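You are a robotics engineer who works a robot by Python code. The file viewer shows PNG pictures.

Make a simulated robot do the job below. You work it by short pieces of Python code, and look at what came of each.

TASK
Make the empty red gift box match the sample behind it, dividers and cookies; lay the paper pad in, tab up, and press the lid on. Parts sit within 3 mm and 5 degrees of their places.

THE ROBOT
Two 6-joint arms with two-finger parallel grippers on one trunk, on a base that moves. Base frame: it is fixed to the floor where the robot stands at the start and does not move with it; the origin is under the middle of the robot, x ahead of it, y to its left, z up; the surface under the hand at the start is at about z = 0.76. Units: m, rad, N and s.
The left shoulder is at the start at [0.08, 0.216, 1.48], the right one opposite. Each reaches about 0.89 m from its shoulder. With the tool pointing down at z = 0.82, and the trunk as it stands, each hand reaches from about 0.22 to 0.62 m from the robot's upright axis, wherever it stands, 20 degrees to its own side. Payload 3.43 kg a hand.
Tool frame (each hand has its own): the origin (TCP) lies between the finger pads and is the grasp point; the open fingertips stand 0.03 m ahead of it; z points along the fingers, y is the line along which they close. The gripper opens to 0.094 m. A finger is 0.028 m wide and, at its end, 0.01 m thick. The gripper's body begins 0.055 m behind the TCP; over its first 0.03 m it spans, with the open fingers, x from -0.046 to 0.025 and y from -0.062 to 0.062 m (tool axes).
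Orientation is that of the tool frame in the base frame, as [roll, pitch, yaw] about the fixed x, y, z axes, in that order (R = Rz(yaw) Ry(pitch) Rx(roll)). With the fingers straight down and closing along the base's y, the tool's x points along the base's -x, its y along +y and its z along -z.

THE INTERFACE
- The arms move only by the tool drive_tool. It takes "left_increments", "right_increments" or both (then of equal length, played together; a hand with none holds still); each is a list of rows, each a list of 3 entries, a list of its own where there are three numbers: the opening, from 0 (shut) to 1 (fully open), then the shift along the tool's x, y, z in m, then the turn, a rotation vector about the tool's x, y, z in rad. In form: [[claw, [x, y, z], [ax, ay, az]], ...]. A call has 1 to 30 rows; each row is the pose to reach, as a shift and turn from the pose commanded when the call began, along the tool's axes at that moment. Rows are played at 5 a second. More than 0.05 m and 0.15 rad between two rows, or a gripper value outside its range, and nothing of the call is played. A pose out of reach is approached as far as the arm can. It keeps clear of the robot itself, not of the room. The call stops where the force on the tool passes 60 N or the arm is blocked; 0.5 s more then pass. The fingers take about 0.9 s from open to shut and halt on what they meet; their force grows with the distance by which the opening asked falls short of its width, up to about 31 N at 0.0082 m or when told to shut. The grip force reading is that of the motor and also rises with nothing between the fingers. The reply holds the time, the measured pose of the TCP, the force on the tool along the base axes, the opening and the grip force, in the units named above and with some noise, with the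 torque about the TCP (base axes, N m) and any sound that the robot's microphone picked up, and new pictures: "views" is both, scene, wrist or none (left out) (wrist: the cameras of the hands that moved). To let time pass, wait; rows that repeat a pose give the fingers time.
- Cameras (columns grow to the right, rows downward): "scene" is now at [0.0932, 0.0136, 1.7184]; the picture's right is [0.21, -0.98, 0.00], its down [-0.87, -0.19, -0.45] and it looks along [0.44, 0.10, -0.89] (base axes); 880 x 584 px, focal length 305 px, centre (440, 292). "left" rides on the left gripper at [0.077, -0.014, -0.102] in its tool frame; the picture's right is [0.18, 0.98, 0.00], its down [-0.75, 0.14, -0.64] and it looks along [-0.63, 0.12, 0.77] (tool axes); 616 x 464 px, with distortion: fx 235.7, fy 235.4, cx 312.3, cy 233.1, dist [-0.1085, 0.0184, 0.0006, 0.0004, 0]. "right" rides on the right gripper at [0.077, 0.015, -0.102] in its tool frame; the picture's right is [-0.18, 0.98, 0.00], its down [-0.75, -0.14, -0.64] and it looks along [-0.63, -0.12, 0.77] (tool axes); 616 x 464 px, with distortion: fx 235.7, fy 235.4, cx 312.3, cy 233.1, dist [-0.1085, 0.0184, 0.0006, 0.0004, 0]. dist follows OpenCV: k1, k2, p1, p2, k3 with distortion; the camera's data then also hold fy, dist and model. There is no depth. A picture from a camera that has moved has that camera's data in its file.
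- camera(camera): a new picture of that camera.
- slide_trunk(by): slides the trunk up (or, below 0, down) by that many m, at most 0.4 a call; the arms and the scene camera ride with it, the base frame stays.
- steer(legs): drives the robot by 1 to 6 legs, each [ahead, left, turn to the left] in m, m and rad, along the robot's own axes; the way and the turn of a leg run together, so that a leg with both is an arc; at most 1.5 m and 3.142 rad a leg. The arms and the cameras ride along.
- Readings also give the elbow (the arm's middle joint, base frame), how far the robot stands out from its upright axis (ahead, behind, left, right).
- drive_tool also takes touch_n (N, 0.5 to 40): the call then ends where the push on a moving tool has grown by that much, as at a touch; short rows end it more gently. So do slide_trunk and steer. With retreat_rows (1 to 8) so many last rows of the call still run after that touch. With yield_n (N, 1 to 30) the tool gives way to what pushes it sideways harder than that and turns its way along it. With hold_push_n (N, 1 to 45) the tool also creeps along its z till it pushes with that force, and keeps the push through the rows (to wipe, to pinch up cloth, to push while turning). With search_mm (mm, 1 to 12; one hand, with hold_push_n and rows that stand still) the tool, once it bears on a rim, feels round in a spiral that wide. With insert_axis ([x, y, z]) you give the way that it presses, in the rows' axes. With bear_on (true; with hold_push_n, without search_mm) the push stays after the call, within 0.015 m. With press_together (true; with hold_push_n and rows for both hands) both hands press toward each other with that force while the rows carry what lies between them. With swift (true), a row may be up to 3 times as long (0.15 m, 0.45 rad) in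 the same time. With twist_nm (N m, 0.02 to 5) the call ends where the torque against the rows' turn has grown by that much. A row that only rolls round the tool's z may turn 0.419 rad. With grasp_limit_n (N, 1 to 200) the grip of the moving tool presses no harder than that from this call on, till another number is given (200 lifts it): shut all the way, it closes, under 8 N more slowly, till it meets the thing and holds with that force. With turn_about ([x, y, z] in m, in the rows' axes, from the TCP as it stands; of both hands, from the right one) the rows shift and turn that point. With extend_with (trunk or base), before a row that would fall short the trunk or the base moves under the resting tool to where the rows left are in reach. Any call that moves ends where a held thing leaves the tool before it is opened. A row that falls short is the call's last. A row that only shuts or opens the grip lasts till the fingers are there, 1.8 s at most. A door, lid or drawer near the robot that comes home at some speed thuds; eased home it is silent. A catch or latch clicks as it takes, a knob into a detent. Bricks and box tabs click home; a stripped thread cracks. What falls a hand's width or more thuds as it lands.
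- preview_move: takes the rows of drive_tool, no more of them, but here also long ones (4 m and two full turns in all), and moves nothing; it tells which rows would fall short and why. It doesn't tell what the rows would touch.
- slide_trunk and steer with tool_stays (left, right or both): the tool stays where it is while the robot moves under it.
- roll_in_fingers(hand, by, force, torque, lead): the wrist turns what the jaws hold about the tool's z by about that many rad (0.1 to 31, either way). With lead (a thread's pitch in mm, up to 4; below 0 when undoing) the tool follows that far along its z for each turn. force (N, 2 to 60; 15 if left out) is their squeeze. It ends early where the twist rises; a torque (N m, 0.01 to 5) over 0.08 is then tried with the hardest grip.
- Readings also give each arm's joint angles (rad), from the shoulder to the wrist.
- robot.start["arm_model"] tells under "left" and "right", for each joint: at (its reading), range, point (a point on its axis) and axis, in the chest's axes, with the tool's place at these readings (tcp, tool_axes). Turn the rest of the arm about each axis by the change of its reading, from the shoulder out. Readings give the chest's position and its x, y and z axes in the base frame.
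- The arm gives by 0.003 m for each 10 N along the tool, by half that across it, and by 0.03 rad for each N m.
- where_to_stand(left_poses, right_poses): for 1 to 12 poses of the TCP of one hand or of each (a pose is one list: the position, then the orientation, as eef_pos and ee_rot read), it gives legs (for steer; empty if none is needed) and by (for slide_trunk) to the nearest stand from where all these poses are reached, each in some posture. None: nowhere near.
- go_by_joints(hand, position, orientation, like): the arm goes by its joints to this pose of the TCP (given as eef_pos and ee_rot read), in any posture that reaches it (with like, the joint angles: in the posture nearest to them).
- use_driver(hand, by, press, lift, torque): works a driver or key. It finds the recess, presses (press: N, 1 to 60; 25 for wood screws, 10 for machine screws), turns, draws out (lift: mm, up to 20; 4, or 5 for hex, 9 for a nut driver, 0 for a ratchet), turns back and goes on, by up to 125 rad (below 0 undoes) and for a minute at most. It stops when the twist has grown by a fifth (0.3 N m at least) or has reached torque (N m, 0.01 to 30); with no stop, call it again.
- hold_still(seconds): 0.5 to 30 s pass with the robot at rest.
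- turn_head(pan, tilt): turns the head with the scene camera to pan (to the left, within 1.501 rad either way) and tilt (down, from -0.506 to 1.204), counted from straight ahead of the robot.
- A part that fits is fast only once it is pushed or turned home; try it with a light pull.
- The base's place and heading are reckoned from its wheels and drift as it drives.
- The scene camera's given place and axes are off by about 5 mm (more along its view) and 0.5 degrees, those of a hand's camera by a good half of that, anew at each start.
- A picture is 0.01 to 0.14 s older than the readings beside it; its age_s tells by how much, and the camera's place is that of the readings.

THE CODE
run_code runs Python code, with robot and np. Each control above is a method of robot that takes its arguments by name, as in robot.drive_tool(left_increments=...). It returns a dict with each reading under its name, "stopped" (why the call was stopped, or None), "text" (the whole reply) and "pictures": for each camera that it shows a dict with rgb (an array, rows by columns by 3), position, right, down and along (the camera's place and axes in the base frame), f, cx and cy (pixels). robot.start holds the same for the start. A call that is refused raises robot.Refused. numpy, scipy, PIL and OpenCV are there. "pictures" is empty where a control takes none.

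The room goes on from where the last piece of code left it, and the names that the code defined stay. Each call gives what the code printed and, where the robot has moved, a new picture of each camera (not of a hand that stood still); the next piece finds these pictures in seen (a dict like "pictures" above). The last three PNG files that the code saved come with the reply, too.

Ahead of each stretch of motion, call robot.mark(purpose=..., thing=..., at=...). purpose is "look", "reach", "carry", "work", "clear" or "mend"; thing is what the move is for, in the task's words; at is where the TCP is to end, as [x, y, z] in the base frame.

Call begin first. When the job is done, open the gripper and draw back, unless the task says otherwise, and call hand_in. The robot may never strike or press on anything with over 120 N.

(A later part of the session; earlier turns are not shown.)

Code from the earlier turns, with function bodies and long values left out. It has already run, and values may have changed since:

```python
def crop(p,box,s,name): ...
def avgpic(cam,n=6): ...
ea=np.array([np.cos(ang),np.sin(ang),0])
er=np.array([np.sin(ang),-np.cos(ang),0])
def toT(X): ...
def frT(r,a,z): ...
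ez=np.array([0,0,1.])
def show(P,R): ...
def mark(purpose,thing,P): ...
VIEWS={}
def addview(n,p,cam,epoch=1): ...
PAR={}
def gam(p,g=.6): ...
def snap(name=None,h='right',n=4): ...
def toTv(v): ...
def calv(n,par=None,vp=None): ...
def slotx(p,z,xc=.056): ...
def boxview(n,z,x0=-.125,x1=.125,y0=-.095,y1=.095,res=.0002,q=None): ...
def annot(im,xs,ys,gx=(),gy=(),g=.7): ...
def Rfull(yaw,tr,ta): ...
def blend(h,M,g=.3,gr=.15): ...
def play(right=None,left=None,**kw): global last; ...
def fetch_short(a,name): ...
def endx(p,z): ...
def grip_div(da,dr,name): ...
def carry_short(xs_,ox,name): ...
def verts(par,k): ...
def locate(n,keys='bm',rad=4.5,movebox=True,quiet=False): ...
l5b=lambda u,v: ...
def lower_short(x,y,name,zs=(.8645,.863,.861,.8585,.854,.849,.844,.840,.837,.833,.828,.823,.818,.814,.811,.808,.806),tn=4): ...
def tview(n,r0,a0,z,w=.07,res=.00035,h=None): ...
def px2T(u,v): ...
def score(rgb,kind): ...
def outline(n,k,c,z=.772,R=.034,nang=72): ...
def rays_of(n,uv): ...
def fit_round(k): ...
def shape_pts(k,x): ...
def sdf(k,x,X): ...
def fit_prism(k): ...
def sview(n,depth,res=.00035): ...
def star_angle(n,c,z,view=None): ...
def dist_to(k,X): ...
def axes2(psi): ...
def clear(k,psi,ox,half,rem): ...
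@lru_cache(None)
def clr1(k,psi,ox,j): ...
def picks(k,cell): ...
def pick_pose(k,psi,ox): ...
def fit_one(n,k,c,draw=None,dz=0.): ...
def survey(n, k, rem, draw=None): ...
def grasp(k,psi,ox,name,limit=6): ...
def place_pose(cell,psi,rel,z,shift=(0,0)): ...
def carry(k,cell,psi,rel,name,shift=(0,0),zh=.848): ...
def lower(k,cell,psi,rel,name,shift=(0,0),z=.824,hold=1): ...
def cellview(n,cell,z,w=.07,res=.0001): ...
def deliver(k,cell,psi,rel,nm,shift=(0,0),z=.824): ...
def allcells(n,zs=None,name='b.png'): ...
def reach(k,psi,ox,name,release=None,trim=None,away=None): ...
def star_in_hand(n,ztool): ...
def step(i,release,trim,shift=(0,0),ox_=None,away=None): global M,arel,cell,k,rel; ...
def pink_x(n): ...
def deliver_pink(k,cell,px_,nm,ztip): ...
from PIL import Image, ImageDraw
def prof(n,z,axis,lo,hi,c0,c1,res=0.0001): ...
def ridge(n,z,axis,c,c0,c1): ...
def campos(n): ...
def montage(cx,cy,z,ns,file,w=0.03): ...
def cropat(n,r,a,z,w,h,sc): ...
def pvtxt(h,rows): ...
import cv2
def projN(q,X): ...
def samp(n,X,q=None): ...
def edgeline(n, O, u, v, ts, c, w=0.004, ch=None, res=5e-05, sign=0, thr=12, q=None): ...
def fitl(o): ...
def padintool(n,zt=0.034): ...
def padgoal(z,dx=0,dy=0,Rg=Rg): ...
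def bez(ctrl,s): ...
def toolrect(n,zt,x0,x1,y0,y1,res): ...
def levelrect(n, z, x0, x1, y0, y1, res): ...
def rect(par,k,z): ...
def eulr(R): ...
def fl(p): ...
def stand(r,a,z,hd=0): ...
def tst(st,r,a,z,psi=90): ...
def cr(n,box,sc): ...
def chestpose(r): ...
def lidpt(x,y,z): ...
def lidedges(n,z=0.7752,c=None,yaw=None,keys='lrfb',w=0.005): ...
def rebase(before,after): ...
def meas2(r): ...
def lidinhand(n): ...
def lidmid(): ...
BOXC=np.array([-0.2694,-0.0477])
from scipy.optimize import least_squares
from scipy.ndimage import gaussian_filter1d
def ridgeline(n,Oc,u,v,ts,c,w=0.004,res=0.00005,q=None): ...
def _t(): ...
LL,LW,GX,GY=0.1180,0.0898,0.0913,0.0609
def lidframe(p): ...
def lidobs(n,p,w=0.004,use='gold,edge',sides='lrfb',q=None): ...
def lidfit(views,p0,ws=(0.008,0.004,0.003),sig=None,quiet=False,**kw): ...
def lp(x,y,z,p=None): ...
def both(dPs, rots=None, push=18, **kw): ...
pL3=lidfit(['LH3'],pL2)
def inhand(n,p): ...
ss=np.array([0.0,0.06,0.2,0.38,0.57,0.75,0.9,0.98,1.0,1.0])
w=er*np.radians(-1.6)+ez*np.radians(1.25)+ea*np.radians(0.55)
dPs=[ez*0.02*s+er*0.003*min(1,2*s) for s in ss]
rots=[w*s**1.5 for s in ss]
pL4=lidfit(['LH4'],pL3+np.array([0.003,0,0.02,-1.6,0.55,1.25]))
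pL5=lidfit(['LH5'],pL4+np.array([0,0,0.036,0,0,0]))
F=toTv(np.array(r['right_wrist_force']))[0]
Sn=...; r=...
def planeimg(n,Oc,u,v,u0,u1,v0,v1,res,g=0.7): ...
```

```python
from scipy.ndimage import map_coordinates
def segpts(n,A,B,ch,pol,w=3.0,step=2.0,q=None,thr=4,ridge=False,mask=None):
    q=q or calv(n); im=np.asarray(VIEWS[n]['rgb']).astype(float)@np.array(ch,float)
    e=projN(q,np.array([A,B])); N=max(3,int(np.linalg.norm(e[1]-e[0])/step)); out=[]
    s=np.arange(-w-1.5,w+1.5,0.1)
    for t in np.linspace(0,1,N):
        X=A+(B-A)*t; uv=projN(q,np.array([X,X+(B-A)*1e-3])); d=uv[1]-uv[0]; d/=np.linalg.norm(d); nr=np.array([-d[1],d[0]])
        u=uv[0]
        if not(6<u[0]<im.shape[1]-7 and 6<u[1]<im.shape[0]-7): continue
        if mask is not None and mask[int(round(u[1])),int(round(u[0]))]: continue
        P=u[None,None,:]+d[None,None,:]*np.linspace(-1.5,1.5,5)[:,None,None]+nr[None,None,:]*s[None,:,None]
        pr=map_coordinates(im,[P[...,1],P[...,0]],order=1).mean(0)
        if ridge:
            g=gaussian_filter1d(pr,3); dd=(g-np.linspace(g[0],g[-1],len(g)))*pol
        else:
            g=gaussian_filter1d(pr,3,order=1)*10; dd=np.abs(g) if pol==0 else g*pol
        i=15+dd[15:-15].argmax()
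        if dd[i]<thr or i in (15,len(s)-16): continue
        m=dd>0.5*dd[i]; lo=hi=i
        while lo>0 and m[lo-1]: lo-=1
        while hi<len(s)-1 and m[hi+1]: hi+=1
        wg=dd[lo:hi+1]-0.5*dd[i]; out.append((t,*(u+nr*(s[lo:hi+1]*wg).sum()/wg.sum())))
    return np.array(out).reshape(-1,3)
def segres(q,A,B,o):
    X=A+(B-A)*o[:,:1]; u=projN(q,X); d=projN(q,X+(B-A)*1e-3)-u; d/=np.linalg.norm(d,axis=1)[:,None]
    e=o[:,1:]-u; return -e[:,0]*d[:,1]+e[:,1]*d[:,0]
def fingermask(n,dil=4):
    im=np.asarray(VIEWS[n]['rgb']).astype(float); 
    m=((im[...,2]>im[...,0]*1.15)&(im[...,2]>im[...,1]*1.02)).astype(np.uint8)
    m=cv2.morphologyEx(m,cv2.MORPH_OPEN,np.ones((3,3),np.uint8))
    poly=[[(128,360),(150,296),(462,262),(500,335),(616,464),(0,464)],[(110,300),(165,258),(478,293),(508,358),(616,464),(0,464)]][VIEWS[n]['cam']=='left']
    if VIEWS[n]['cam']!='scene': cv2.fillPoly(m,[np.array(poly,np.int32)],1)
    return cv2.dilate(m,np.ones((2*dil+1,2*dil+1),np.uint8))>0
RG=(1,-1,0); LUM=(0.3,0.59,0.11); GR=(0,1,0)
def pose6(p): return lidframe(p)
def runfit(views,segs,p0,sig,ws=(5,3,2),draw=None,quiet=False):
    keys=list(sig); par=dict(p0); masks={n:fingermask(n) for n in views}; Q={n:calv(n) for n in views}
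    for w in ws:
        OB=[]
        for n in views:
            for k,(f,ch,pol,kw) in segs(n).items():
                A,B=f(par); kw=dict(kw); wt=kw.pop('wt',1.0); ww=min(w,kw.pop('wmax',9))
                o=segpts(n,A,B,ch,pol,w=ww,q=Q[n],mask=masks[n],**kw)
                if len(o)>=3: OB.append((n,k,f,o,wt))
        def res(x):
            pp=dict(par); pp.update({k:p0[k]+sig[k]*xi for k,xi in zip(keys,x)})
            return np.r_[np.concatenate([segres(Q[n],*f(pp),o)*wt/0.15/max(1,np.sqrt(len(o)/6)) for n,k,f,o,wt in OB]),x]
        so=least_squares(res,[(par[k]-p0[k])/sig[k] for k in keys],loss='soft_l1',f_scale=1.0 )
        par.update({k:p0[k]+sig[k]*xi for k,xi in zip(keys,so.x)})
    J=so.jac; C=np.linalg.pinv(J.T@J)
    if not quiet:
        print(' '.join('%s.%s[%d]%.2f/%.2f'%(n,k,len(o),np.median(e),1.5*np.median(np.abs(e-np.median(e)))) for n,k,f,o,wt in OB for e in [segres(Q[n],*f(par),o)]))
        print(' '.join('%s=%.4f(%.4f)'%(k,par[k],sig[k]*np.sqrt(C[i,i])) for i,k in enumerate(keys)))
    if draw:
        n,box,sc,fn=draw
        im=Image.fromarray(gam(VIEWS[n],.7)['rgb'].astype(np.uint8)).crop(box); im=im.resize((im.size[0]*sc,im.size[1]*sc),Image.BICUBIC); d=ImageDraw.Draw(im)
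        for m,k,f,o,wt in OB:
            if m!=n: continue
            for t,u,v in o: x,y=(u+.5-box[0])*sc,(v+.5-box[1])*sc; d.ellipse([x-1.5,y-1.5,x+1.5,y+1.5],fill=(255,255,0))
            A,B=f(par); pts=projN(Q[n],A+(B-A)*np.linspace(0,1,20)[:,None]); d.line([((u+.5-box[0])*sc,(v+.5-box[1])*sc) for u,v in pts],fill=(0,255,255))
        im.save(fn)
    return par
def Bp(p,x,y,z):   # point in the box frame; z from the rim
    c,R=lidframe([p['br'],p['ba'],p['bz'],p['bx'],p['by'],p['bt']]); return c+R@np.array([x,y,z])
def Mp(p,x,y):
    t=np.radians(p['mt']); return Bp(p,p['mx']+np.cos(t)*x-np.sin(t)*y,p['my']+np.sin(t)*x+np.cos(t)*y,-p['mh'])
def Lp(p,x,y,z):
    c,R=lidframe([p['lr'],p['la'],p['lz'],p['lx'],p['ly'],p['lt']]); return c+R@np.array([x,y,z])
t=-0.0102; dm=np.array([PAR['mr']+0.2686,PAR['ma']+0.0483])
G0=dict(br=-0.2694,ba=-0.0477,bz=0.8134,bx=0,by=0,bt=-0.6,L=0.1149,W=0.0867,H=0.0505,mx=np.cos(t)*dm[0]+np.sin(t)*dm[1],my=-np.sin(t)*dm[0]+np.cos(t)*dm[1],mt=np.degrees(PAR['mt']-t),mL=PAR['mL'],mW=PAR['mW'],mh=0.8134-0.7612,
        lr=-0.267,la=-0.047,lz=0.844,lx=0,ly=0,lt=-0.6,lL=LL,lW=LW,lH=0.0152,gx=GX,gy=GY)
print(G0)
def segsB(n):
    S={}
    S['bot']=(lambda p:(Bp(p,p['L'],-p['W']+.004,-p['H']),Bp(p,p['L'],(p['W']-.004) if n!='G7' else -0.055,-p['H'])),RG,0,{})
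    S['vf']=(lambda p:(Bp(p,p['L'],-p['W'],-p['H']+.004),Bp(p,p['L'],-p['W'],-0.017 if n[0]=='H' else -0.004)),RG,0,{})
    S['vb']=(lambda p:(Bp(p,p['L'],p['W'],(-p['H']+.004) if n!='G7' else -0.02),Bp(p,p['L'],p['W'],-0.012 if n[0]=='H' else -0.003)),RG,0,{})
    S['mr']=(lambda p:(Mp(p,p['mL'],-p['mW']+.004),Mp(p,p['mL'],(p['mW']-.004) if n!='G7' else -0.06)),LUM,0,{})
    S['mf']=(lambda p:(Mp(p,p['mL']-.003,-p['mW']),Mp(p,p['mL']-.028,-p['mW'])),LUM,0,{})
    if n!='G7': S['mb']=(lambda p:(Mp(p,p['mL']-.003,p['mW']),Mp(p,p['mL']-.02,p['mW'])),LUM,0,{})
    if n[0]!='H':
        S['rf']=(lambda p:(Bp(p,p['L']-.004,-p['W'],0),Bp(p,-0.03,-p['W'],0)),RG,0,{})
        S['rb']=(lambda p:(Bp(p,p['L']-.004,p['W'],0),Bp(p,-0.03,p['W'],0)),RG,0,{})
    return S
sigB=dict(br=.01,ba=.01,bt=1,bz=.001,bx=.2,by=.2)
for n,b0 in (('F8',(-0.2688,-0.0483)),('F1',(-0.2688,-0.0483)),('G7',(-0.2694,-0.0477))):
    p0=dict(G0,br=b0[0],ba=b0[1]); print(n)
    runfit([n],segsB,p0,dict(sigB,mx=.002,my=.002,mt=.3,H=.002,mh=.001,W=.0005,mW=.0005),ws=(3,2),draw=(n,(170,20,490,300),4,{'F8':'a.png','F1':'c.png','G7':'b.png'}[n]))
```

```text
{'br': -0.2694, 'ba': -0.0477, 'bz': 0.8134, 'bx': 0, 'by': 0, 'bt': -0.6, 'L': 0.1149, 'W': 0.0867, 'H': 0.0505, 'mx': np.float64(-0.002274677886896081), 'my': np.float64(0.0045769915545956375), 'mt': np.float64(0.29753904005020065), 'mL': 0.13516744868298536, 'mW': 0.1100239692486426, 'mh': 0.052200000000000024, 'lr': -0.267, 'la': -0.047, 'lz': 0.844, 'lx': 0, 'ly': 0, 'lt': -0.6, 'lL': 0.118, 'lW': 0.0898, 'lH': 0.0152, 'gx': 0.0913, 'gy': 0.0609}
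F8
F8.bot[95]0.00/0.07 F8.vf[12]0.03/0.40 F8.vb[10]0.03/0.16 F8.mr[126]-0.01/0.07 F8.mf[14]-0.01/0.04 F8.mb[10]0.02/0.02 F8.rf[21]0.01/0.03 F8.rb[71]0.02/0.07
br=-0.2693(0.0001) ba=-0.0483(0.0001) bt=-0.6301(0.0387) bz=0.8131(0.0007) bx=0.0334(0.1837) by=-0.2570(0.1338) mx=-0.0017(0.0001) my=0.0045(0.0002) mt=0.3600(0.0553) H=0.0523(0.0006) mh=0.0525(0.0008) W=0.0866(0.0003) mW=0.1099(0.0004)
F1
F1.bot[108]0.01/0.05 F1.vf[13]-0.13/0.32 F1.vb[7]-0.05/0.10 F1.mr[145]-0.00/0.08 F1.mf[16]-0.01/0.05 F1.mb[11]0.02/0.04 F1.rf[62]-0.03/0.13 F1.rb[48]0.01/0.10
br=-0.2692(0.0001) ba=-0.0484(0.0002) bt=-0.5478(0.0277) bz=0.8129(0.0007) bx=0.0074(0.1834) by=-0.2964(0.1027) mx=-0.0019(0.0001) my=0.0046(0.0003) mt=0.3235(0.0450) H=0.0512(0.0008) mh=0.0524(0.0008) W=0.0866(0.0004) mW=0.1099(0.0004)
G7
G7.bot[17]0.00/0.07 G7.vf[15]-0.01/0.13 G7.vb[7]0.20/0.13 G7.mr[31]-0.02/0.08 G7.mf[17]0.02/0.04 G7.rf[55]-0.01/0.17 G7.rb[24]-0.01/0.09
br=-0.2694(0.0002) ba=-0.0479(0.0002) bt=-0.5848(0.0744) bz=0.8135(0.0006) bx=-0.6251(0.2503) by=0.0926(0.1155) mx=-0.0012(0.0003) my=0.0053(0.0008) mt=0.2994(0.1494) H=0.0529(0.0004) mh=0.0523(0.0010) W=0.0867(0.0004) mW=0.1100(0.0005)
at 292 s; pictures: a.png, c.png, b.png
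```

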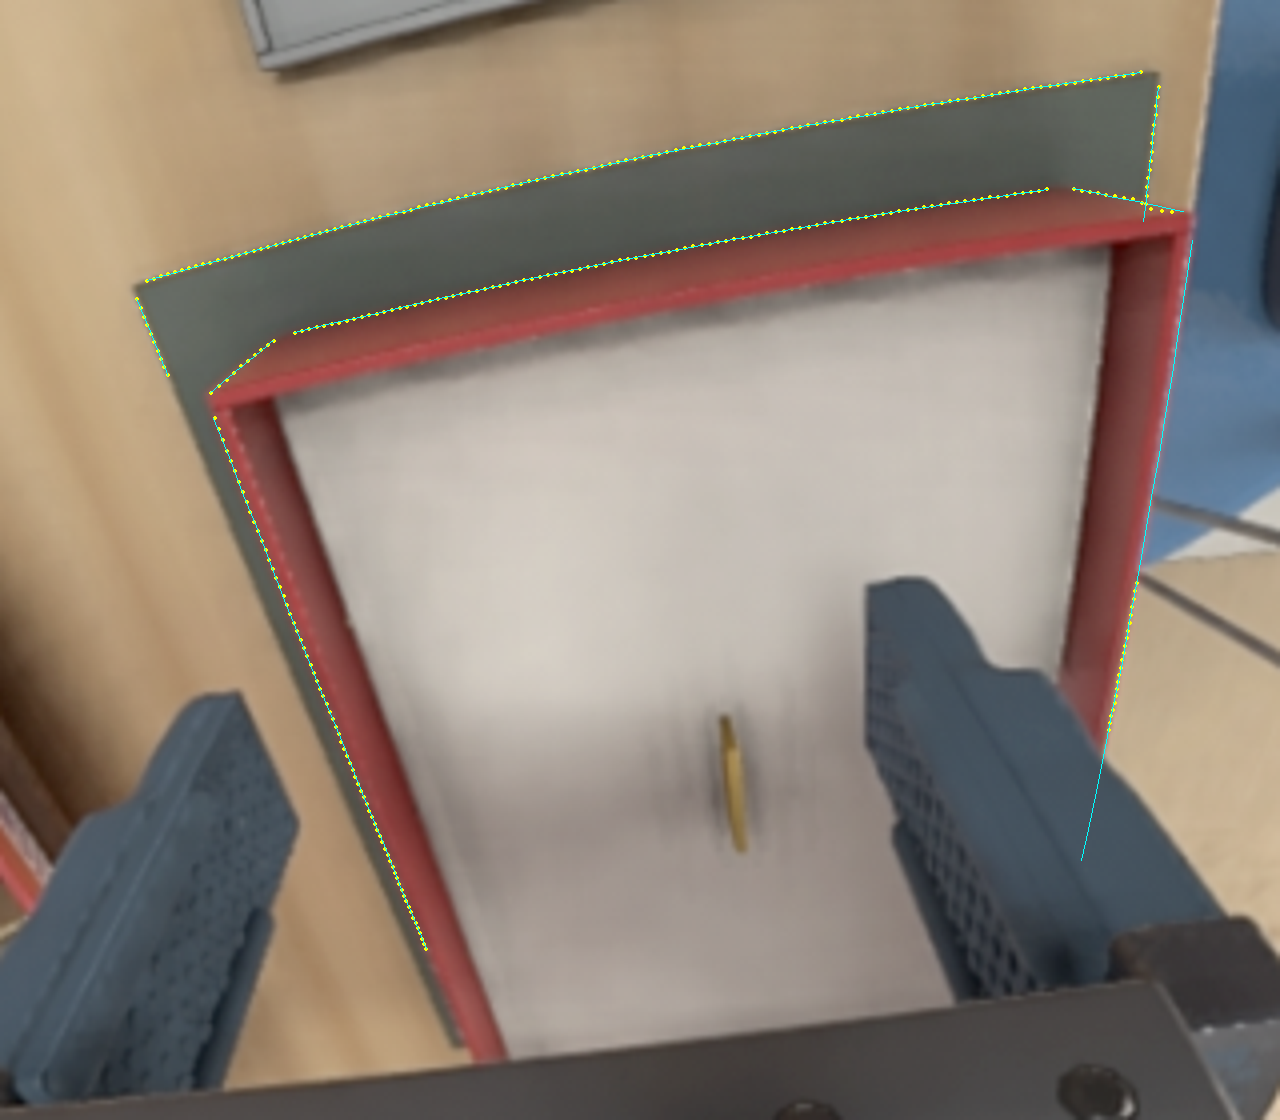

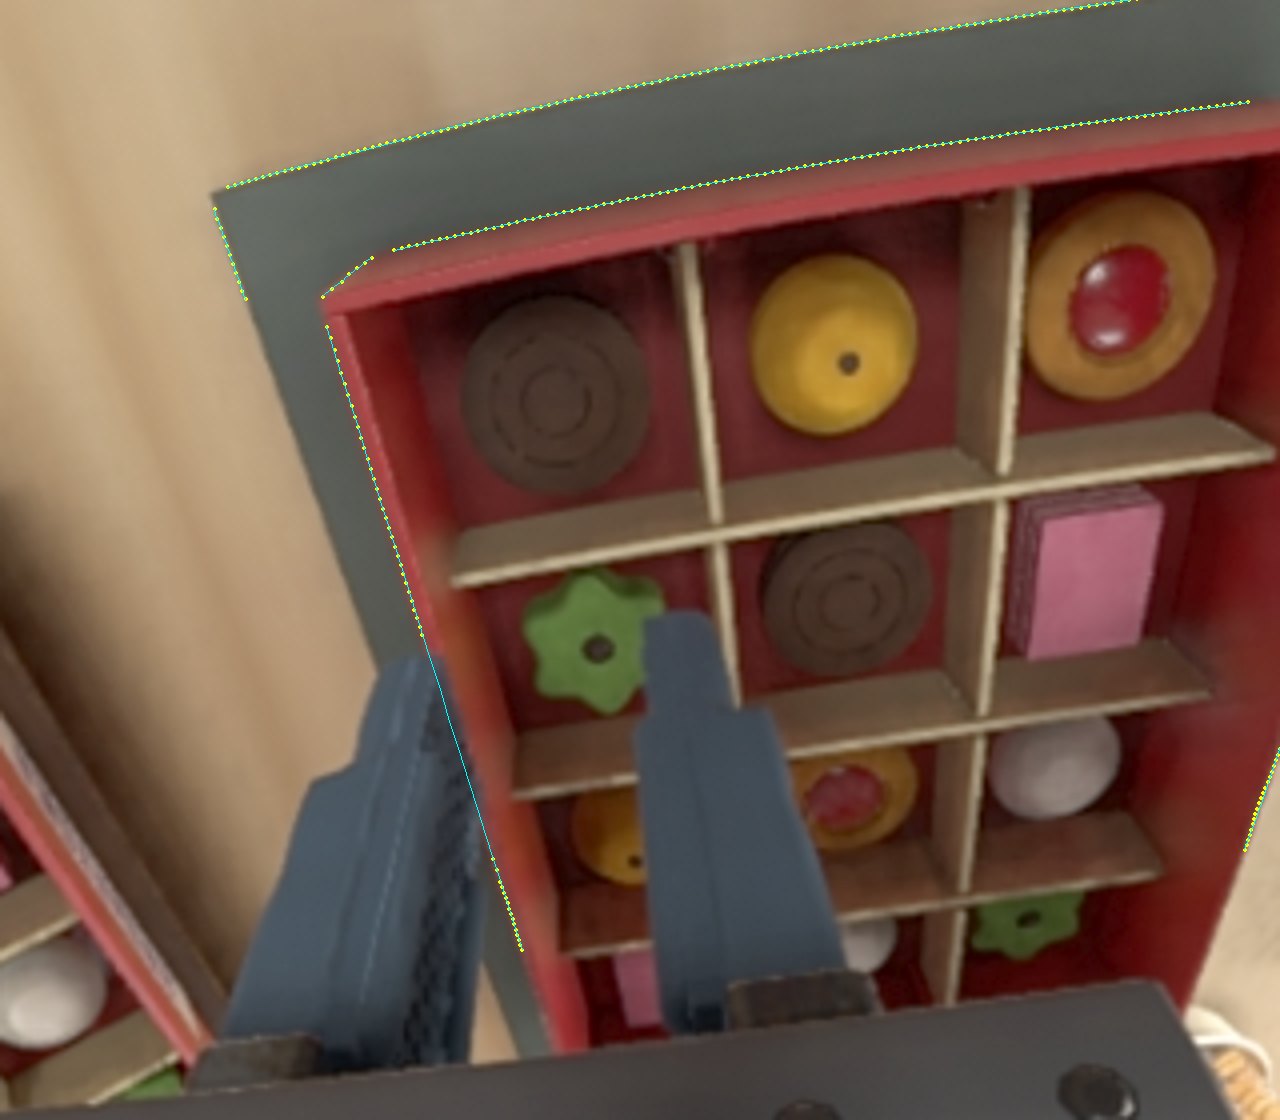

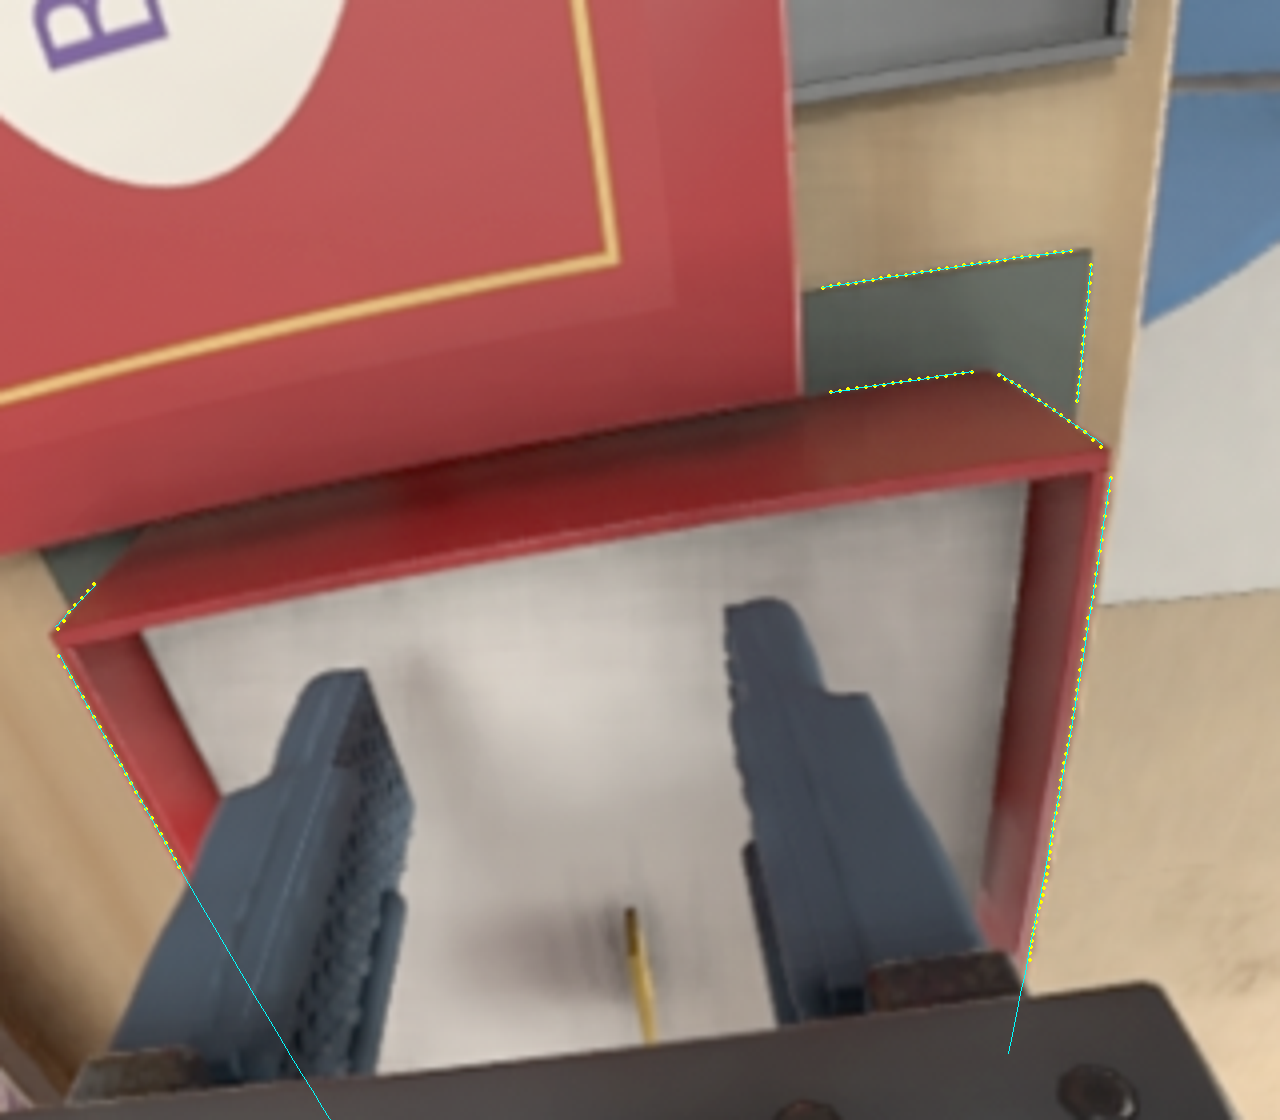

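```python
G0.update(H=0.0524,mh=0.0524,mx=-0.0018,my=0.0046,mt=0.33,mW=0.1099,W=0.0867)
def segsLidR(n):
    S={}
    S['lbot']=(lambda p:(Lp(p,p['lL'],-p['lW']+.003,-p['lH']),Lp(p,p['lL'],p['lW']-.003,-p['lH'])),(1,-0.5,0) if n[0]=='H' and n>'H5' else RG,0,dict(wmax=2.0))
    S['lvf']=(lambda p:(Lp(p,p['lL'],-p['lW'],-p['lH']+.003),Lp(p,p['lL'],-p['lW'],-.003)),RG,0,dict(step=1))
    S['ltf']=(lambda p:(Lp(p,p['lL']-.004,-p['lW'],0),Lp(p,0.03,-p['lW'],0)),RG,0,dict(thr=10))
    S['ltb']=(lambda p:(Lp(p,p['lL']-.004,p['lW'],0),Lp(p,0.03,p['lW'],0)),RG,0,dict(thr=10))
    S['gr']=(lambda p:(Lp(p,p['gx'],-p['gy']+.004,0),Lp(p,p['gx'],p['gy']-.004,0)),GR,1,dict(ridge=True))
    S['gb']=(lambda p:(Lp(p,p['gx']-.004,p['gy'],0),Lp(p,0.03,p['gy'],0)),GR,1,dict(ridge=True))
    S['gf']=(lambda p:(Lp(p,p['gx']-.004,-p['gy'],0),Lp(p,0.03,-p['gy'],0)),GR,1,dict(ridge=True))
    return S
sigL=dict(lr=.005,la=.005,lt=1,lz=.001,lx=.3,ly=.3)
for n,l0 in (('G1',(0.04,0.238,0.7757,0,0,-0.33)),('G2',(0.04,0.238,0.7757,0,0,-0.33)),('G4',(0.039,0.238,0.7757,0,0,-0.33)),('H1',(-0.0305,-0.007,0.787,1.5,-0.6,-1.2))):
    p0=dict(G0); p0.update(zip(('lr','la','lz','lx','ly','lt'),l0)); print(n,show(VIEWS[n]['P'],VIEWS[n]['R']))
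    runfit([n],segsLidR,p0,dict(sigL,lH=.001,lW=.0003,lL=.0003),ws=(3,2))
def segsH(n):
    S=segsB(n); S.update(segsLidR(n)); return S
p0=dict(G0,br=-0.272,ba=-0.0477,lr=-0.2672,la=-0.0465,lz=0.8436)
print('H6',show(VIEWS['H6']['P'],VIEWS['H6']['R']))
fH=runfit(['H6'],segsH,p0,dict(sigB,**sigL),ws=(5,3,2),draw=('H6',(205,125,525,285),5,'a.png'))
def segsL(n):
    S={}
    S['mb']=(lambda p:(Mp(p,-p['mL']+.003,p['mW']),Mp(p,0.0,p['mW'])),LUM,0,{})
    S['ml']=(lambda p:(Mp(p,-p['mL'],p['mW']-.002),Mp(p,-p['mL'],p['mW']-.018)),LUM,0,dict(step=1))
    S['ltb']=(lambda p:(Lp(p,-p['lL']+.004,p['lW'],0),Lp(p,0.0,p['lW'],0)),RG,0,dict(thr=10))
    S['ltl']=(lambda p:(Lp(p,-p['lL'],p['lW']-.003,0),Lp(p,-p['lL'],-p['lW']+.003,0)),RG,0,dict(thr=10))
    S['ltf']=(lambda p:(Lp(p,-p['lL']+.004,-p['lW'],0),Lp(p,-0.05,-p['lW'],0)),RG,0,dict(thr=10))
    S['gl']=(lambda p:(Lp(p,-p['gx'],-p['gy']+.004,0),Lp(p,-p['gx'],p['gy']-.004,0)),GR,1,dict(ridge=True))
    S['gb']=(lambda p:(Lp(p,-p['gx']+.004,p['gy'],0),Lp(p,0.0,p['gy'],0)),GR,1,dict(ridge=True))
    S['gf']=(lambda p:(Lp(p,-p['gx']+.004,-p['gy'],0),Lp(p,-0.05,-p['gy'],0)),GR,1,dict(ridge=True))
    return S
print('LH6')
fL=runfit(['LH6'],segsL,dict(p0,lr=-0.2669,la=-0.0472,lz=0.8441,lx=0.39,ly=-0.8,lt=-0.61),dict(sigB,**sigL),ws=(5,3,2),draw=('LH6',(240,0,616,240),4,'b.png'))
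def rel(p,xs=(-0.115,0,0.115)):
    cb,Rb=lidframe([p['br'],p['ba'],p['bz'],0,0,p['bt']])
    return [np.round(Rb.T@(Lp(p,x,0,-p['lH'])-cb)*1000,2) for x in xs],round(p['lt']-p['bt'],2),round(p['lx'],2),round(p['ly'],2)
print('R',rel(fH)); print('L',rel(fL))
```

```text
G1 T=[0.1804 0.236  0.9333] yaw=89.56 tilt(r,a)=-0.09,-0.03
G1.lbot[5]-0.03/0.09 G1.lvf[3]-0.03/0.07 G1.ltf[6]0.01/0.04 G1.ltb[28]0.02/0.07 G1.gr[47]0.02/0.05 G1.gb[19]-0.02/0.04 G1.gf[19]-0.03/0.07
lr=0.0396(0.0002) la=0.2377(0.0001) lt=-0.4120(0.1055) lz=0.7756(0.0004) lx=0.0662(0.2271) ly=0.0580(0.2403) lH=0.0122(0.0006) lW=0.0897(0.0001) lL=0.1164(0.0002)
G2 T=[0.1812 0.2363 0.8395] yaw=89.58 tilt(r,a)=-0.05,0.04
G2.lbot[71]-0.00/0.11 G2.lvf[6]-0.01/0.05 G2.ltb[10]-0.03/0.02 G2.gr[64]0.00/0.04 G2.gb[20]0.01/0.01 G2.gf[20]0.01/0.07
lr=0.0401(0.0001) la=0.2380(0.0001) lt=-0.2813(0.1145) lz=0.7766(0.0003) lx=-0.1148(0.1768) ly=-0.0758(0.2161) lH=0.0144(0.0003) lW=0.0898(0.0001) lL=0.1180(0.0002)
G4 T=[0.1706 0.2391 0.7928] yaw=89.65 tilt(r,a)=0.42,-0.11
G4.lbot[60]0.02/0.18 G4.lvf[9]-0.03/0.04 G4.ltf[19]-0.02/0.06 G4.ltb[7]0.02/0.06 G4.gr[43]0.00/0.06
lr=0.0385(0.0004) la=0.2380(0.0001) lt=-0.3239(0.1519) lz=0.7754(0.0005) lx=0.0159(0.2047) ly=0.0416(0.2152) lH=0.0142(0.0002) lW=0.0897(0.0003) lL=0.1182(0.0002)
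H1 T=[0.1076 0.0153 0.8459] yaw=88.92 tilt(r,a)=0.02,-0.02
H1.lbot[89]-0.00/0.07 H1.lvf[7]-0.03/0.02 H1.ltf[15]0.02/0.08 H1.ltb[23]0.03/0.05 H1.gr[53]-0.00/0.03 H1.gb[19]-0.00/0.01
lr=-0.0301(0.0002) la=-0.0070(0.0001) lt=-1.2486(0.1139) lz=0.7867(0.0004) lx=1.4304(0.1808) ly=-0.7140(0.2208) lH=0.0146(0.0002) lW=0.0898(0.0001) lL=0.1183(0.0002)
H6 T=[-0.1356 -0.0188  0.86  ] yaw=89.56 tilt(r,a)=0.66,-0.12
H6.bot[78]-0.46/0.05 H6.vf[11]0.07/0.04 H6.vb[10]-0.10/0.06 H6.mr[120]0.63/0.11 H6.mf[13]-0.03/0.07 H6.mb[4]0.05/0.05 H6.lbot[89]0.10/0.16 H6.lvf[11]-0.10/0.02 H6.ltf[16]0.16/0.22 H6.ltb[5]-0.17/0.03 H6.gr[56]-0.19/0.10 H6.gb[5]0.10/0.05
br=-0.2712(0.0001) ba=-0.0469(0.0001) bt=-0.6815(0.0963) bz=0.8142(0.0003) bx=0.0791(0.1196) by=-0.0414(0.1513) lr=-0.2677(0.0001) la=-0.0473(0.0001) lt=-0.1498(0.1185) lz=0.8420(0.0005) lx=-0.0598(0.1406) ly=-0.2939(0.3216)
LH6
LH6.mb[80]0.01/0.16 LH6.ml[18]-0.00/0.12 LH6.ltb[157]-0.08/0.14 LH6.ltl[100]-0.12/0.12 LH6.ltf[49]-0.07/0.24 LH6.gl[92]-0.09/0.12 LH6.gb[111]0.06/0.09 LH6.gf[42]0.10/0.22
br=-0.2707(0.0007) ba=-0.0469(0.0003) bt=-0.8014(0.0995) bz=0.8134(0.0010) bx=-0.0255(0.2009) by=-0.0088(0.1998) lr=-0.2667(0.0000) la=-0.0471(0.0000) lt=-0.5773(0.0342) lz=0.8445(0.0001) lx=0.6425(0.0490) ly=-0.7612(0.0896)
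R ([array([-111.48,   -1.49,   12.1 ]), array([ 3.51, -0.43, 12.69]), array([118.51,   0.64,  13.28])], np.float64(0.53), np.float64(-0.06), np.float64(-0.29))
L ([array([-110.85,   -0.46,   14.4 ]), array([ 4.14, -0.01, 15.92]), array([119.13,   0.44,  17.45])], np.float64(0.22), np.float64(0.64), np.float64(-0.76))
at 292 s; pictures: a.png, b.png
```

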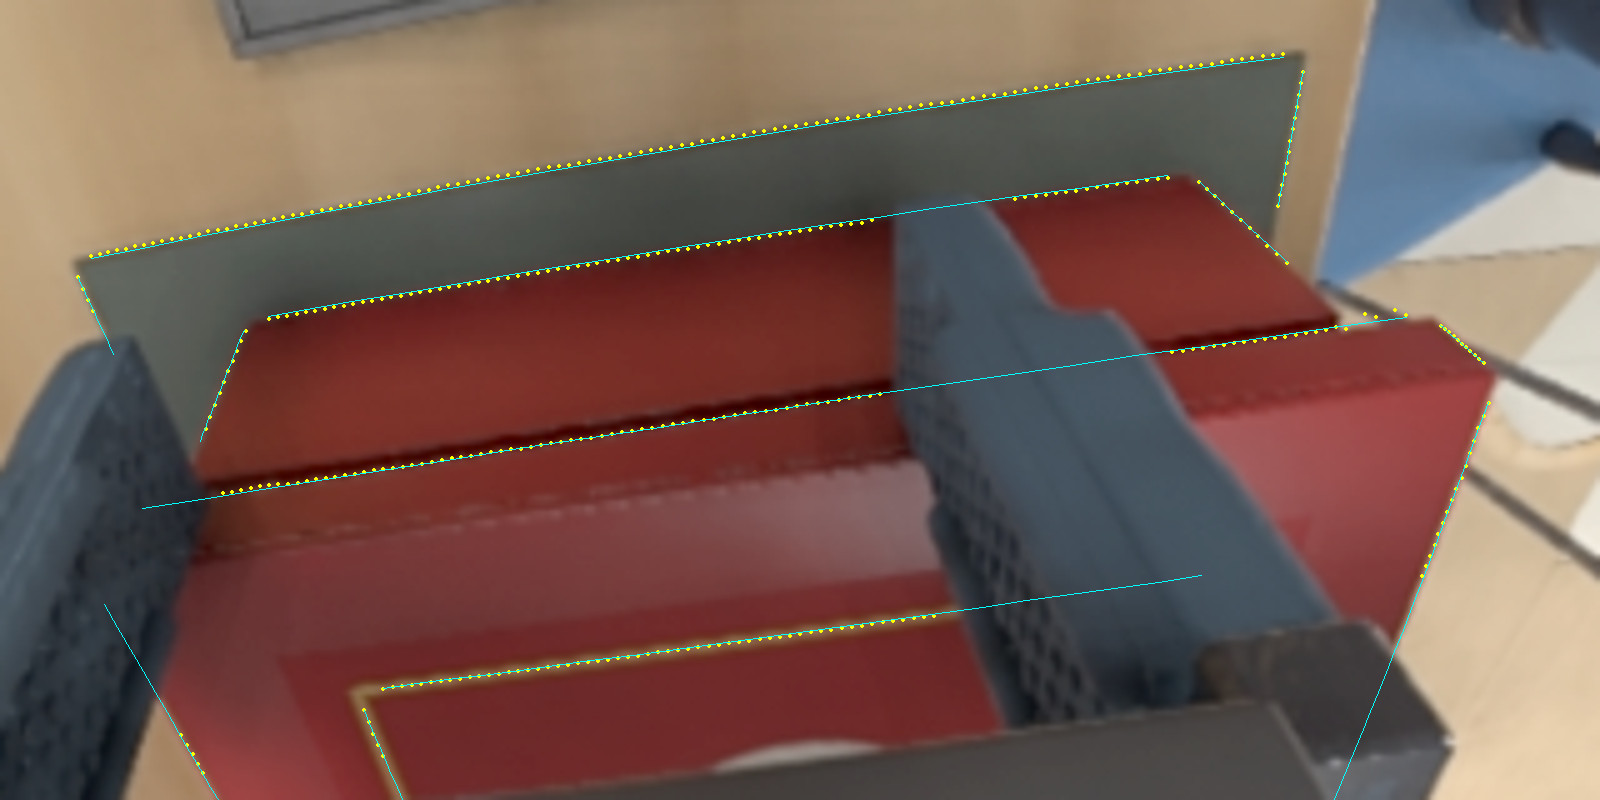

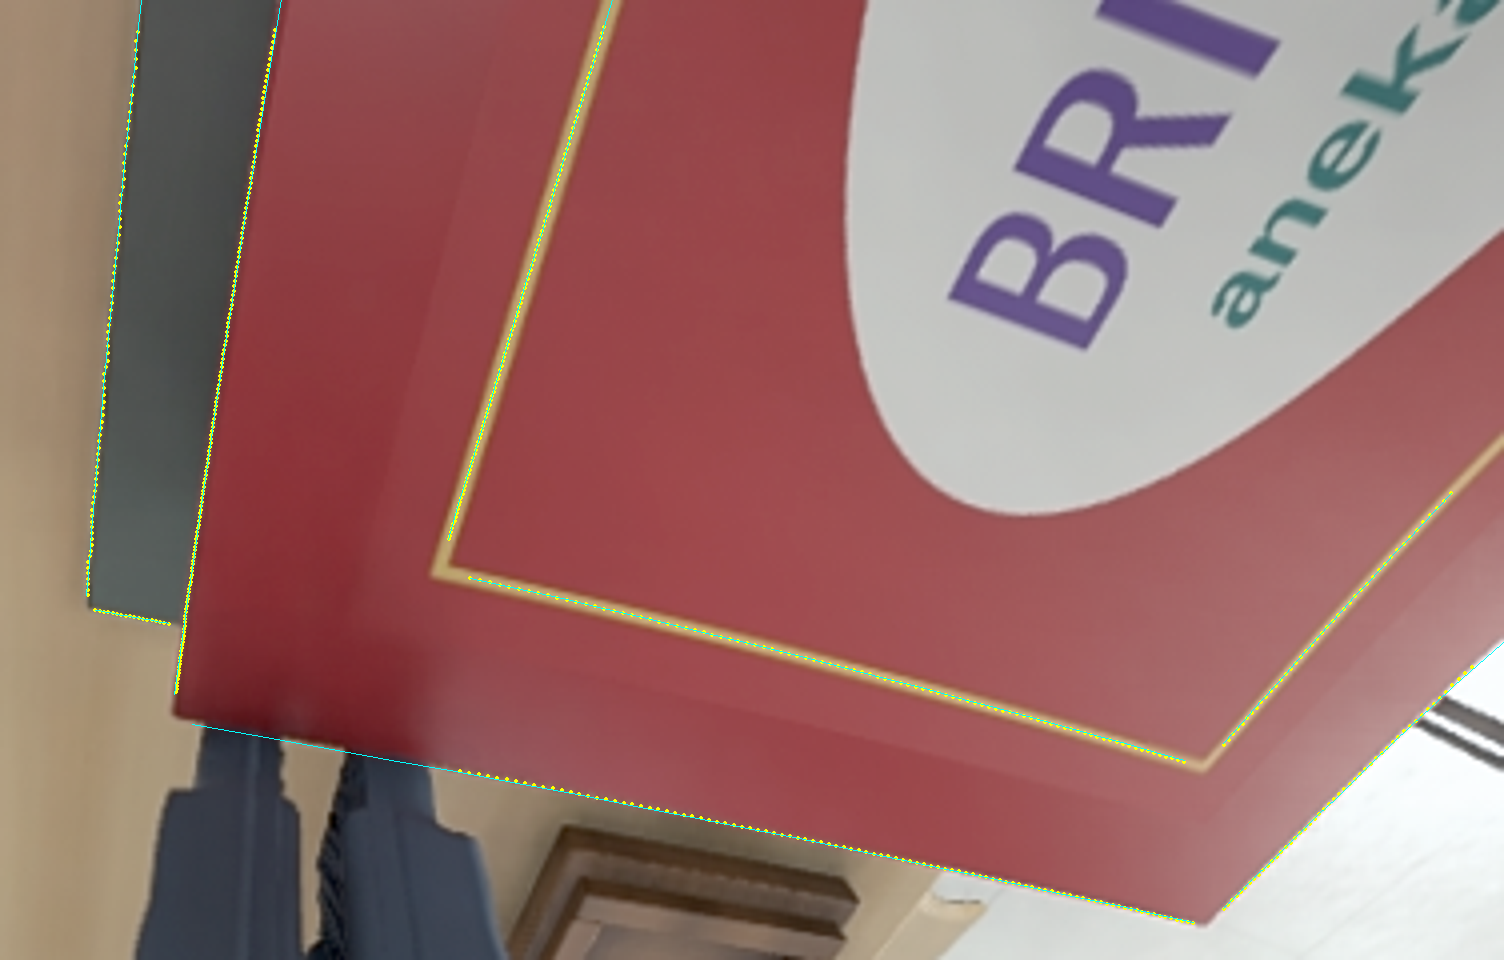

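```python
POSE=('br','ba','bz','bx','by','bt','lr','la','lz','lx','ly','lt')
def perview(segf):
    def g(n):
        S=segf(n); out={}
        for k,(f,ch,pol,kw) in S.items():
            out[k]=((lambda p,f=f,n=n: f(dict(p,**{kk:p[kk+'_'+n] for kk in POSE if kk+'_'+n in p}))),ch,pol,kw)
        return out
    return g
def Mp(p,x,y,dz=0):
    t=np.radians(p['mt']); return Bp(p,p['mx']+np.cos(t)*x-np.sin(t)*y,p['my']+np.sin(t)*x+np.cos(t)*y,-p['mh']-dz)
_segsB0=segsB
def segsB2(n):
    S=_segsB0(n)
    S['mr']=(lambda p:(Mp(p,p['mL'],-p['mW']+.004,p['mth']),Mp(p,p['mL'],(p['mW']-.004) if n!='G7' else -0.06,p['mth'])),LUM,0,{})
    if n=='H6': S['rim']=(lambda p:(Bp(p,p['L'],-p['W']+.004,0),Bp(p,p['L'],p['W']-.01,0)),LUM,0,dict(wmax=1.0))
    return S
def segsLB(n):   # left camera, open box
    S={}
    S['rf']=(lambda p:(Bp(p,p['L']-.004,-p['W'],0),Bp(p,0.06,-p['W'],0)),RG,0,{})
    S['rf2']=(lambda p:(Bp(p,-p['L']+.004,-p['W'],0),Bp(p,-0.065,-p['W'],0)),RG,0,{})
    S['rb']=(lambda p:(Bp(p,0.04,p['W'],0),Bp(p,-p['L']+.004,p['W'],0)),RG,0,{})
    S['rl']=(lambda p:(Bp(p,-p['L'],-p['W']+.004,0),Bp(p,-p['L'],p['W']-.004,0)),RG,0,{})
    S['rr']=(lambda p:(Bp(p,p['L'],-p['W']+.004,0),Bp(p,p['L'],0.05,0)),RG,0,{})
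    S['mf']=(lambda p:(Mp(p,p['mL']-.003,-p['mW']),Mp(p,-p['mL']+.003,-p['mW'])),LUM,0,{})
    S['ml']=(lambda p:(Mp(p,-p['mL'],-p['mW']+.003),Mp(p,-p['mL'],-0.03)),LUM,0,{})
    S['mr']=(lambda p:(Mp(p,p['mL'],-p['mW']+.003),Mp(p,p['mL'],-0.095)),LUM,0,dict(step=1))
    return S
G0['mth']=0.001
vs={'F8':(-0.2692,-0.0483),'F1':(-0.2692,-0.0483),'G7':(-0.2694,-0.0478),'H6':(-0.2715,-0.0469),'LG0':(-0.2694,-0.0477)}
p0=dict(G0); sg=dict(mx=.002,my=.002,mt=.3,H=.002,mh=.002,mth=.002,W=.0005,mW=.0005,L=.0005,mL=.0005)
for n,b0 in vs.items():
    for k,v in dict(br=b0[0],ba=b0[1],bz=0.8134,bx=0,by=0,bt=-0.6).items(): p0[k+'_'+n]=v; sg[k+'_'+n]=sigB[k]
fJ=runfit(list(vs),perview(lambda n: segsLB(n) if n[0]=='L' else segsB2(n)),p0,sg,ws=(3,2),draw=('H6',(205,125,525,285),5,'a.png'))
```

```text
F8.bot[95]0.03/0.07 F8.vf[12]0.08/0.37 F8.vb[10]0.04/0.18 F8.mr[125]-0.01/0.10 F8.mf[14]-0.01/0.05 F8.mb[10]-0.01/0.03 F8.rf[21]0.00/0.05 F8.rb[71]0.05/0.07 F1.bot[107]-0.04/0.05 F1.vf[13]-0.17/0.25 F1.vb[7]0.01/0.14 F1.mr[143]-0.02/0.08 F1.mf[16]-0.03/0.04 F1.mb[11]0.03/0.04 F1.rf[63]-0.00/0.14 F1.rb[49]-0.00/0.12 G7.bot[17]0.02/0.08 G7.vf[15]0.16/0.19 G7.vb[7]0.30/0.07 G7.mr[30]0.05/0.09 G7.mf[16]0.05/0.05 G7.rf[55]-0.11/0.16 G7.rb[24]-0.05/0.09 H6.bot[78]-0.01/0.05 H6.vf[11]-0.06/0.02 H6.vb[10]0.01/0.07 H6.mr[119]-0.03/0.10 H6.mf[13]-0.01/0.10 H6.mb[4]0.01/0.06 H6.rim[81]0.09/0.22 LG0.rf[35]-0.02/0.22 LG0.rf2[38]0.02/0.20 LG0.rb[72]0.00/0.08 LG0.rl[62]0.00/0.07 LG0.rr[86]0.03/0.08 LG0.mf[169]0.01/0.16 LG0.ml[51]0.00/0.11 LG0.mr[19]-0.02/0.03
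mx=-0.0021(0.0001) my=0.0047(0.0001) mt=0.3076(0.0203) H=0.0521(0.0002) mh=0.0524(0.0002) mth=0.0022(0.0003) W=0.0866(0.0002) mW=0.1099(0.0002) L=0.1149(0.0002) mL=0.1354(0.0003) br_F8=-0.2693(0.0003) ba_F8=-0.0482(0.0001) bz_F8=0.8130(0.0004) bx_F8=-0.1315(0.1052) by_F8=-0.1969(0.0810) bt_F8=-0.5983(0.0304) br_F1=-0.2693(0.0003) ba_F1=-0.0483(0.0001) bz_F1=0.8128(0.0003) bx_F1=-0.1205(0.0997) by_F1=-0.3078(0.0619) bt_F1=-0.5419(0.0225) br_G7=-0.2693(0.0003) ba_G7=-0.0483(0.0001) bz_G7=0.8135(0.0003) bx_G7=-0.1883(0.1224) by_G7=0.0825(0.1020) bt_G7=-0.6043(0.0570) br_H6=-0.2710(0.0004) ba_H6=-0.0469(0.0001) bz_H6=0.8149(0.0004) bx_H6=-0.0790(0.1239) by_H6=0.2931(0.1369) bt_H6=-0.5522(0.0775) br_LG0=-0.2695(0.0002) ba_LG0=-0.0486(0.0002) bz_LG0=0.8140(0.0003) bx_LG0=0.0279(0.0594) by_LG0=0.1827(0.0987) bt_LG0=-0.6701(0.0149)
at 292 s; pictures: a.png
```

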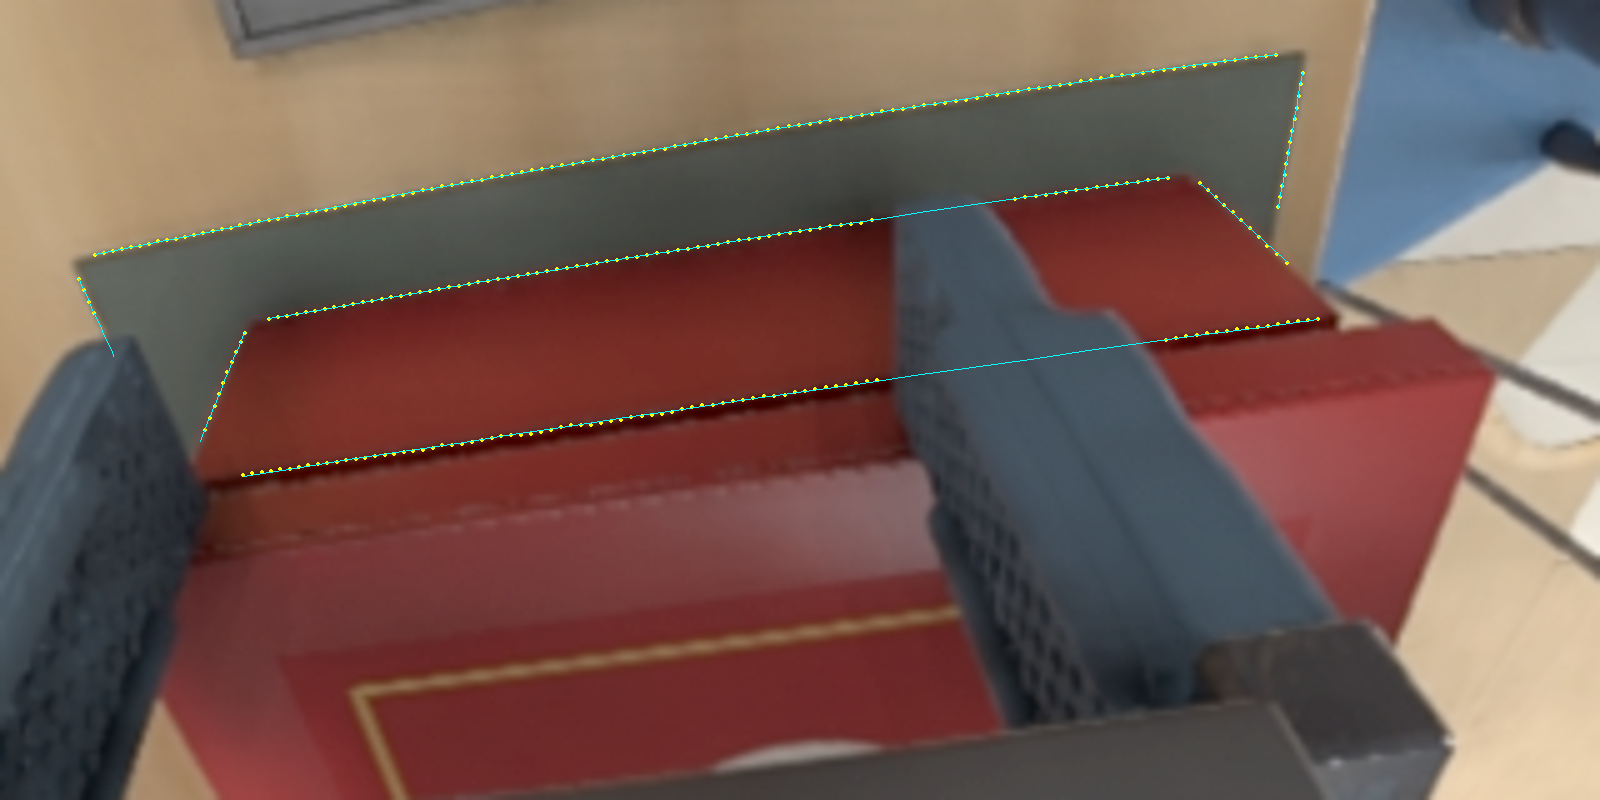

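```python
for k in ('mx','my','mt','H','mh','mth','W','mW','L','mL'): G0[k]=fJ[k]
G0.update(lH=0.0144,lL=0.1181)
def segsH(n):
    S=segsB2(n); S.update(segsLidR(n))
    S['lbot']=(lambda p:(Lp(p,p['lL'],-p['lW']+.02,-p['lH']),Lp(p,p['lL'],p['lW']-.003,-p['lH'])),(1,-0.5,0),0,dict(wmax=2.0))
    return S
def both_fit(nR,nL,pR,pL_,draw=True):
    fR=runfit([nR],segsH,pR,dict(sigB,**sigL),ws=(5,3,2),draw=(nR,(205,110,525,285),5,'a.png') if draw else None)
    fL=runfit([nL],segsL,pL_,dict(sigB,**sigL),ws=(5,3,2),draw=(nL,(240,0,616,240),4,'b.png') if draw else None)
    print('R',rel(fR)); print('L',rel(fL)); return fR,fL
pR=dict(G0,br=-0.271,ba=-0.0469,bz=0.8140,lr=-0.2675,la=-0.047,lz=0.843,lt=-0.4)
pL_=dict(G0,br=-0.271,ba=-0.0469,bz=0.8138,by=-0.3,bx=0.15,lr=-0.2667,la=-0.0471,lz=0.8445,lx=0.5,ly=-0.76,lt=-0.58)
fR,fL=both_fit('H6','LH6',pR,pL_,draw=False)
# the scene camera as a third opinion
def segsS(n):
    S={}
    S['bot']=(lambda p:(Bp(p,-p['L']+.004,-p['W'],-p['H']),Bp(p,p['L']-.004,-p['W'],-p['H'])),RG,0,dict(step=1))
    S['mf']=(lambda p:(Mp(p,p['mL']-.006,-p['mW'],p['mth']),Mp(p,-p['mL']+.006,-p['mW'],p['mth'])),LUM,0,dict(step=1))
    S['mr']=(lambda p:(Mp(p,p['mL'],-p['mW']+.006),Mp(p,p['mL'],-0.075)),LUM,0,dict(step=1))
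    S['ml']=(lambda p:(Mp(p,-p['mL'],-p['mW']+.006),Mp(p,-p['mL'],0.03)),LUM,0,dict(step=1))
    for k,(a,b) in dict(gl=((-1,-1),(-1,1)),gr=((1,-1),(1,1)),gf=((-1,-1),(1,-1)),gb=((-1,1),(1,1))).items():
        S[k]=(lambda p,a=a,b=b:(Lp(p,a[0]*p['gx']+.006*(b[0]-a[0])/2,a[1]*p['gy']+.006*(b[1]-a[1])/2,0),Lp(p,b[0]*p['gx']-.006*(b[0]-a[0])/2,b[1]*p['gy']-.006*(b[1]-a[1])/2,0)),GR,1,dict(ridge=True,step=1,thr=2))
    return S
fS=runfit(['SH6'],segsS,pR,dict(br=.01,ba=.01,bt=1,lr=.01,la=.01,lt=1),ws=(2,1.5),draw=('SH6',(400,270,520,375),9,'c.png')); print('S',rel(fS))
```

```text
H6.bot[78]-0.01/0.05 H6.vf[11]-0.06/0.02 H6.vb[10]0.01/0.07 H6.mr[119]-0.03/0.10 H6.mf[13]-0.01/0.10 H6.mb[4]0.01/0.06 H6.rim[81]0.08/0.22 H6.lbot[79]0.28/0.11 H6.lvf[10]-0.02/0.04 H6.ltf[16]0.11/0.21 H6.ltb[5]-0.35/0.00 H6.gr[56]-0.43/0.07 H6.gb[5]0.09/0.02
br=-0.2710(0.0001) ba=-0.0469(0.0001) bt=-0.5528(0.0704) bz=0.8150(0.0002) bx=-0.0779(0.1001) by=0.2955(0.0823) lr=-0.2675(0.0001) la=-0.0470(0.0001) lt=-0.4495(0.1494) lz=0.8426(0.0004) lx=0.1187(0.1830) ly=0.0245(0.2298)
LH6.mb[81]0.01/0.16 LH6.ml[18]-0.00/0.12 LH6.ltb[157]-0.10/0.13 LH6.ltl[100]-0.18/0.14 LH6.ltf[49]-0.05/0.27 LH6.gl[92]-0.13/0.13 LH6.gb[111]0.07/0.09 LH6.gf[42]0.10/0.25
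br=-0.2705(0.0007) ba=-0.0473(0.0003) bt=-0.8283(0.0989) bz=0.8138(0.0010) bx=0.1234(0.2011) by=-0.3079(0.1998) lr=-0.2667(0.0000) la=-0.0471(0.0000) lt=-0.5572(0.0344) lz=0.8446(0.0001) lx=0.6227(0.0495) ly=-0.8481(0.0927)
R ([array([-111.44,   -0.24,   13.3 ]), array([ 3.56, -0.03, 13.25]), array([118.56,   0.18,  13.2 ])], np.float64(0.1), np.float64(0.12), np.float64(0.02))
L ([array([-110.99,   -0.16,   14.71]), array([ 4.  ,  0.38, 16.41]), array([118.98,   0.93,  18.11])], np.float64(0.27), np.float64(0.62), np.float64(-0.85))
SH6.bot[74]0.14/0.89 SH6.mf[87]-0.02/0.08 SH6.mr[9]-0.36/0.12 SH6.ml[41]0.19/0.03 SH6.gl[35]0.02/0.01 SH6.gr[35]-0.00/0.12 SH6.gf[61]0.05/0.06 SH6.gb[58]-0.03/0.07
br=-0.2692(0.0002) ba=-0.0469(0.0002) bt=-0.5930(0.1077) lr=-0.2668(0.0001) la=-0.0482(0.0001) lt=-0.3371(0.1267)
S ([array([-112.57,   -1.82,   14.6 ]), array([ 2.42, -1.31, 14.6 ]), array([117.42,  -0.8 ,  14.6 ])], np.float64(0.26), 0, 0)
at 292 s; pictures: c.png
```

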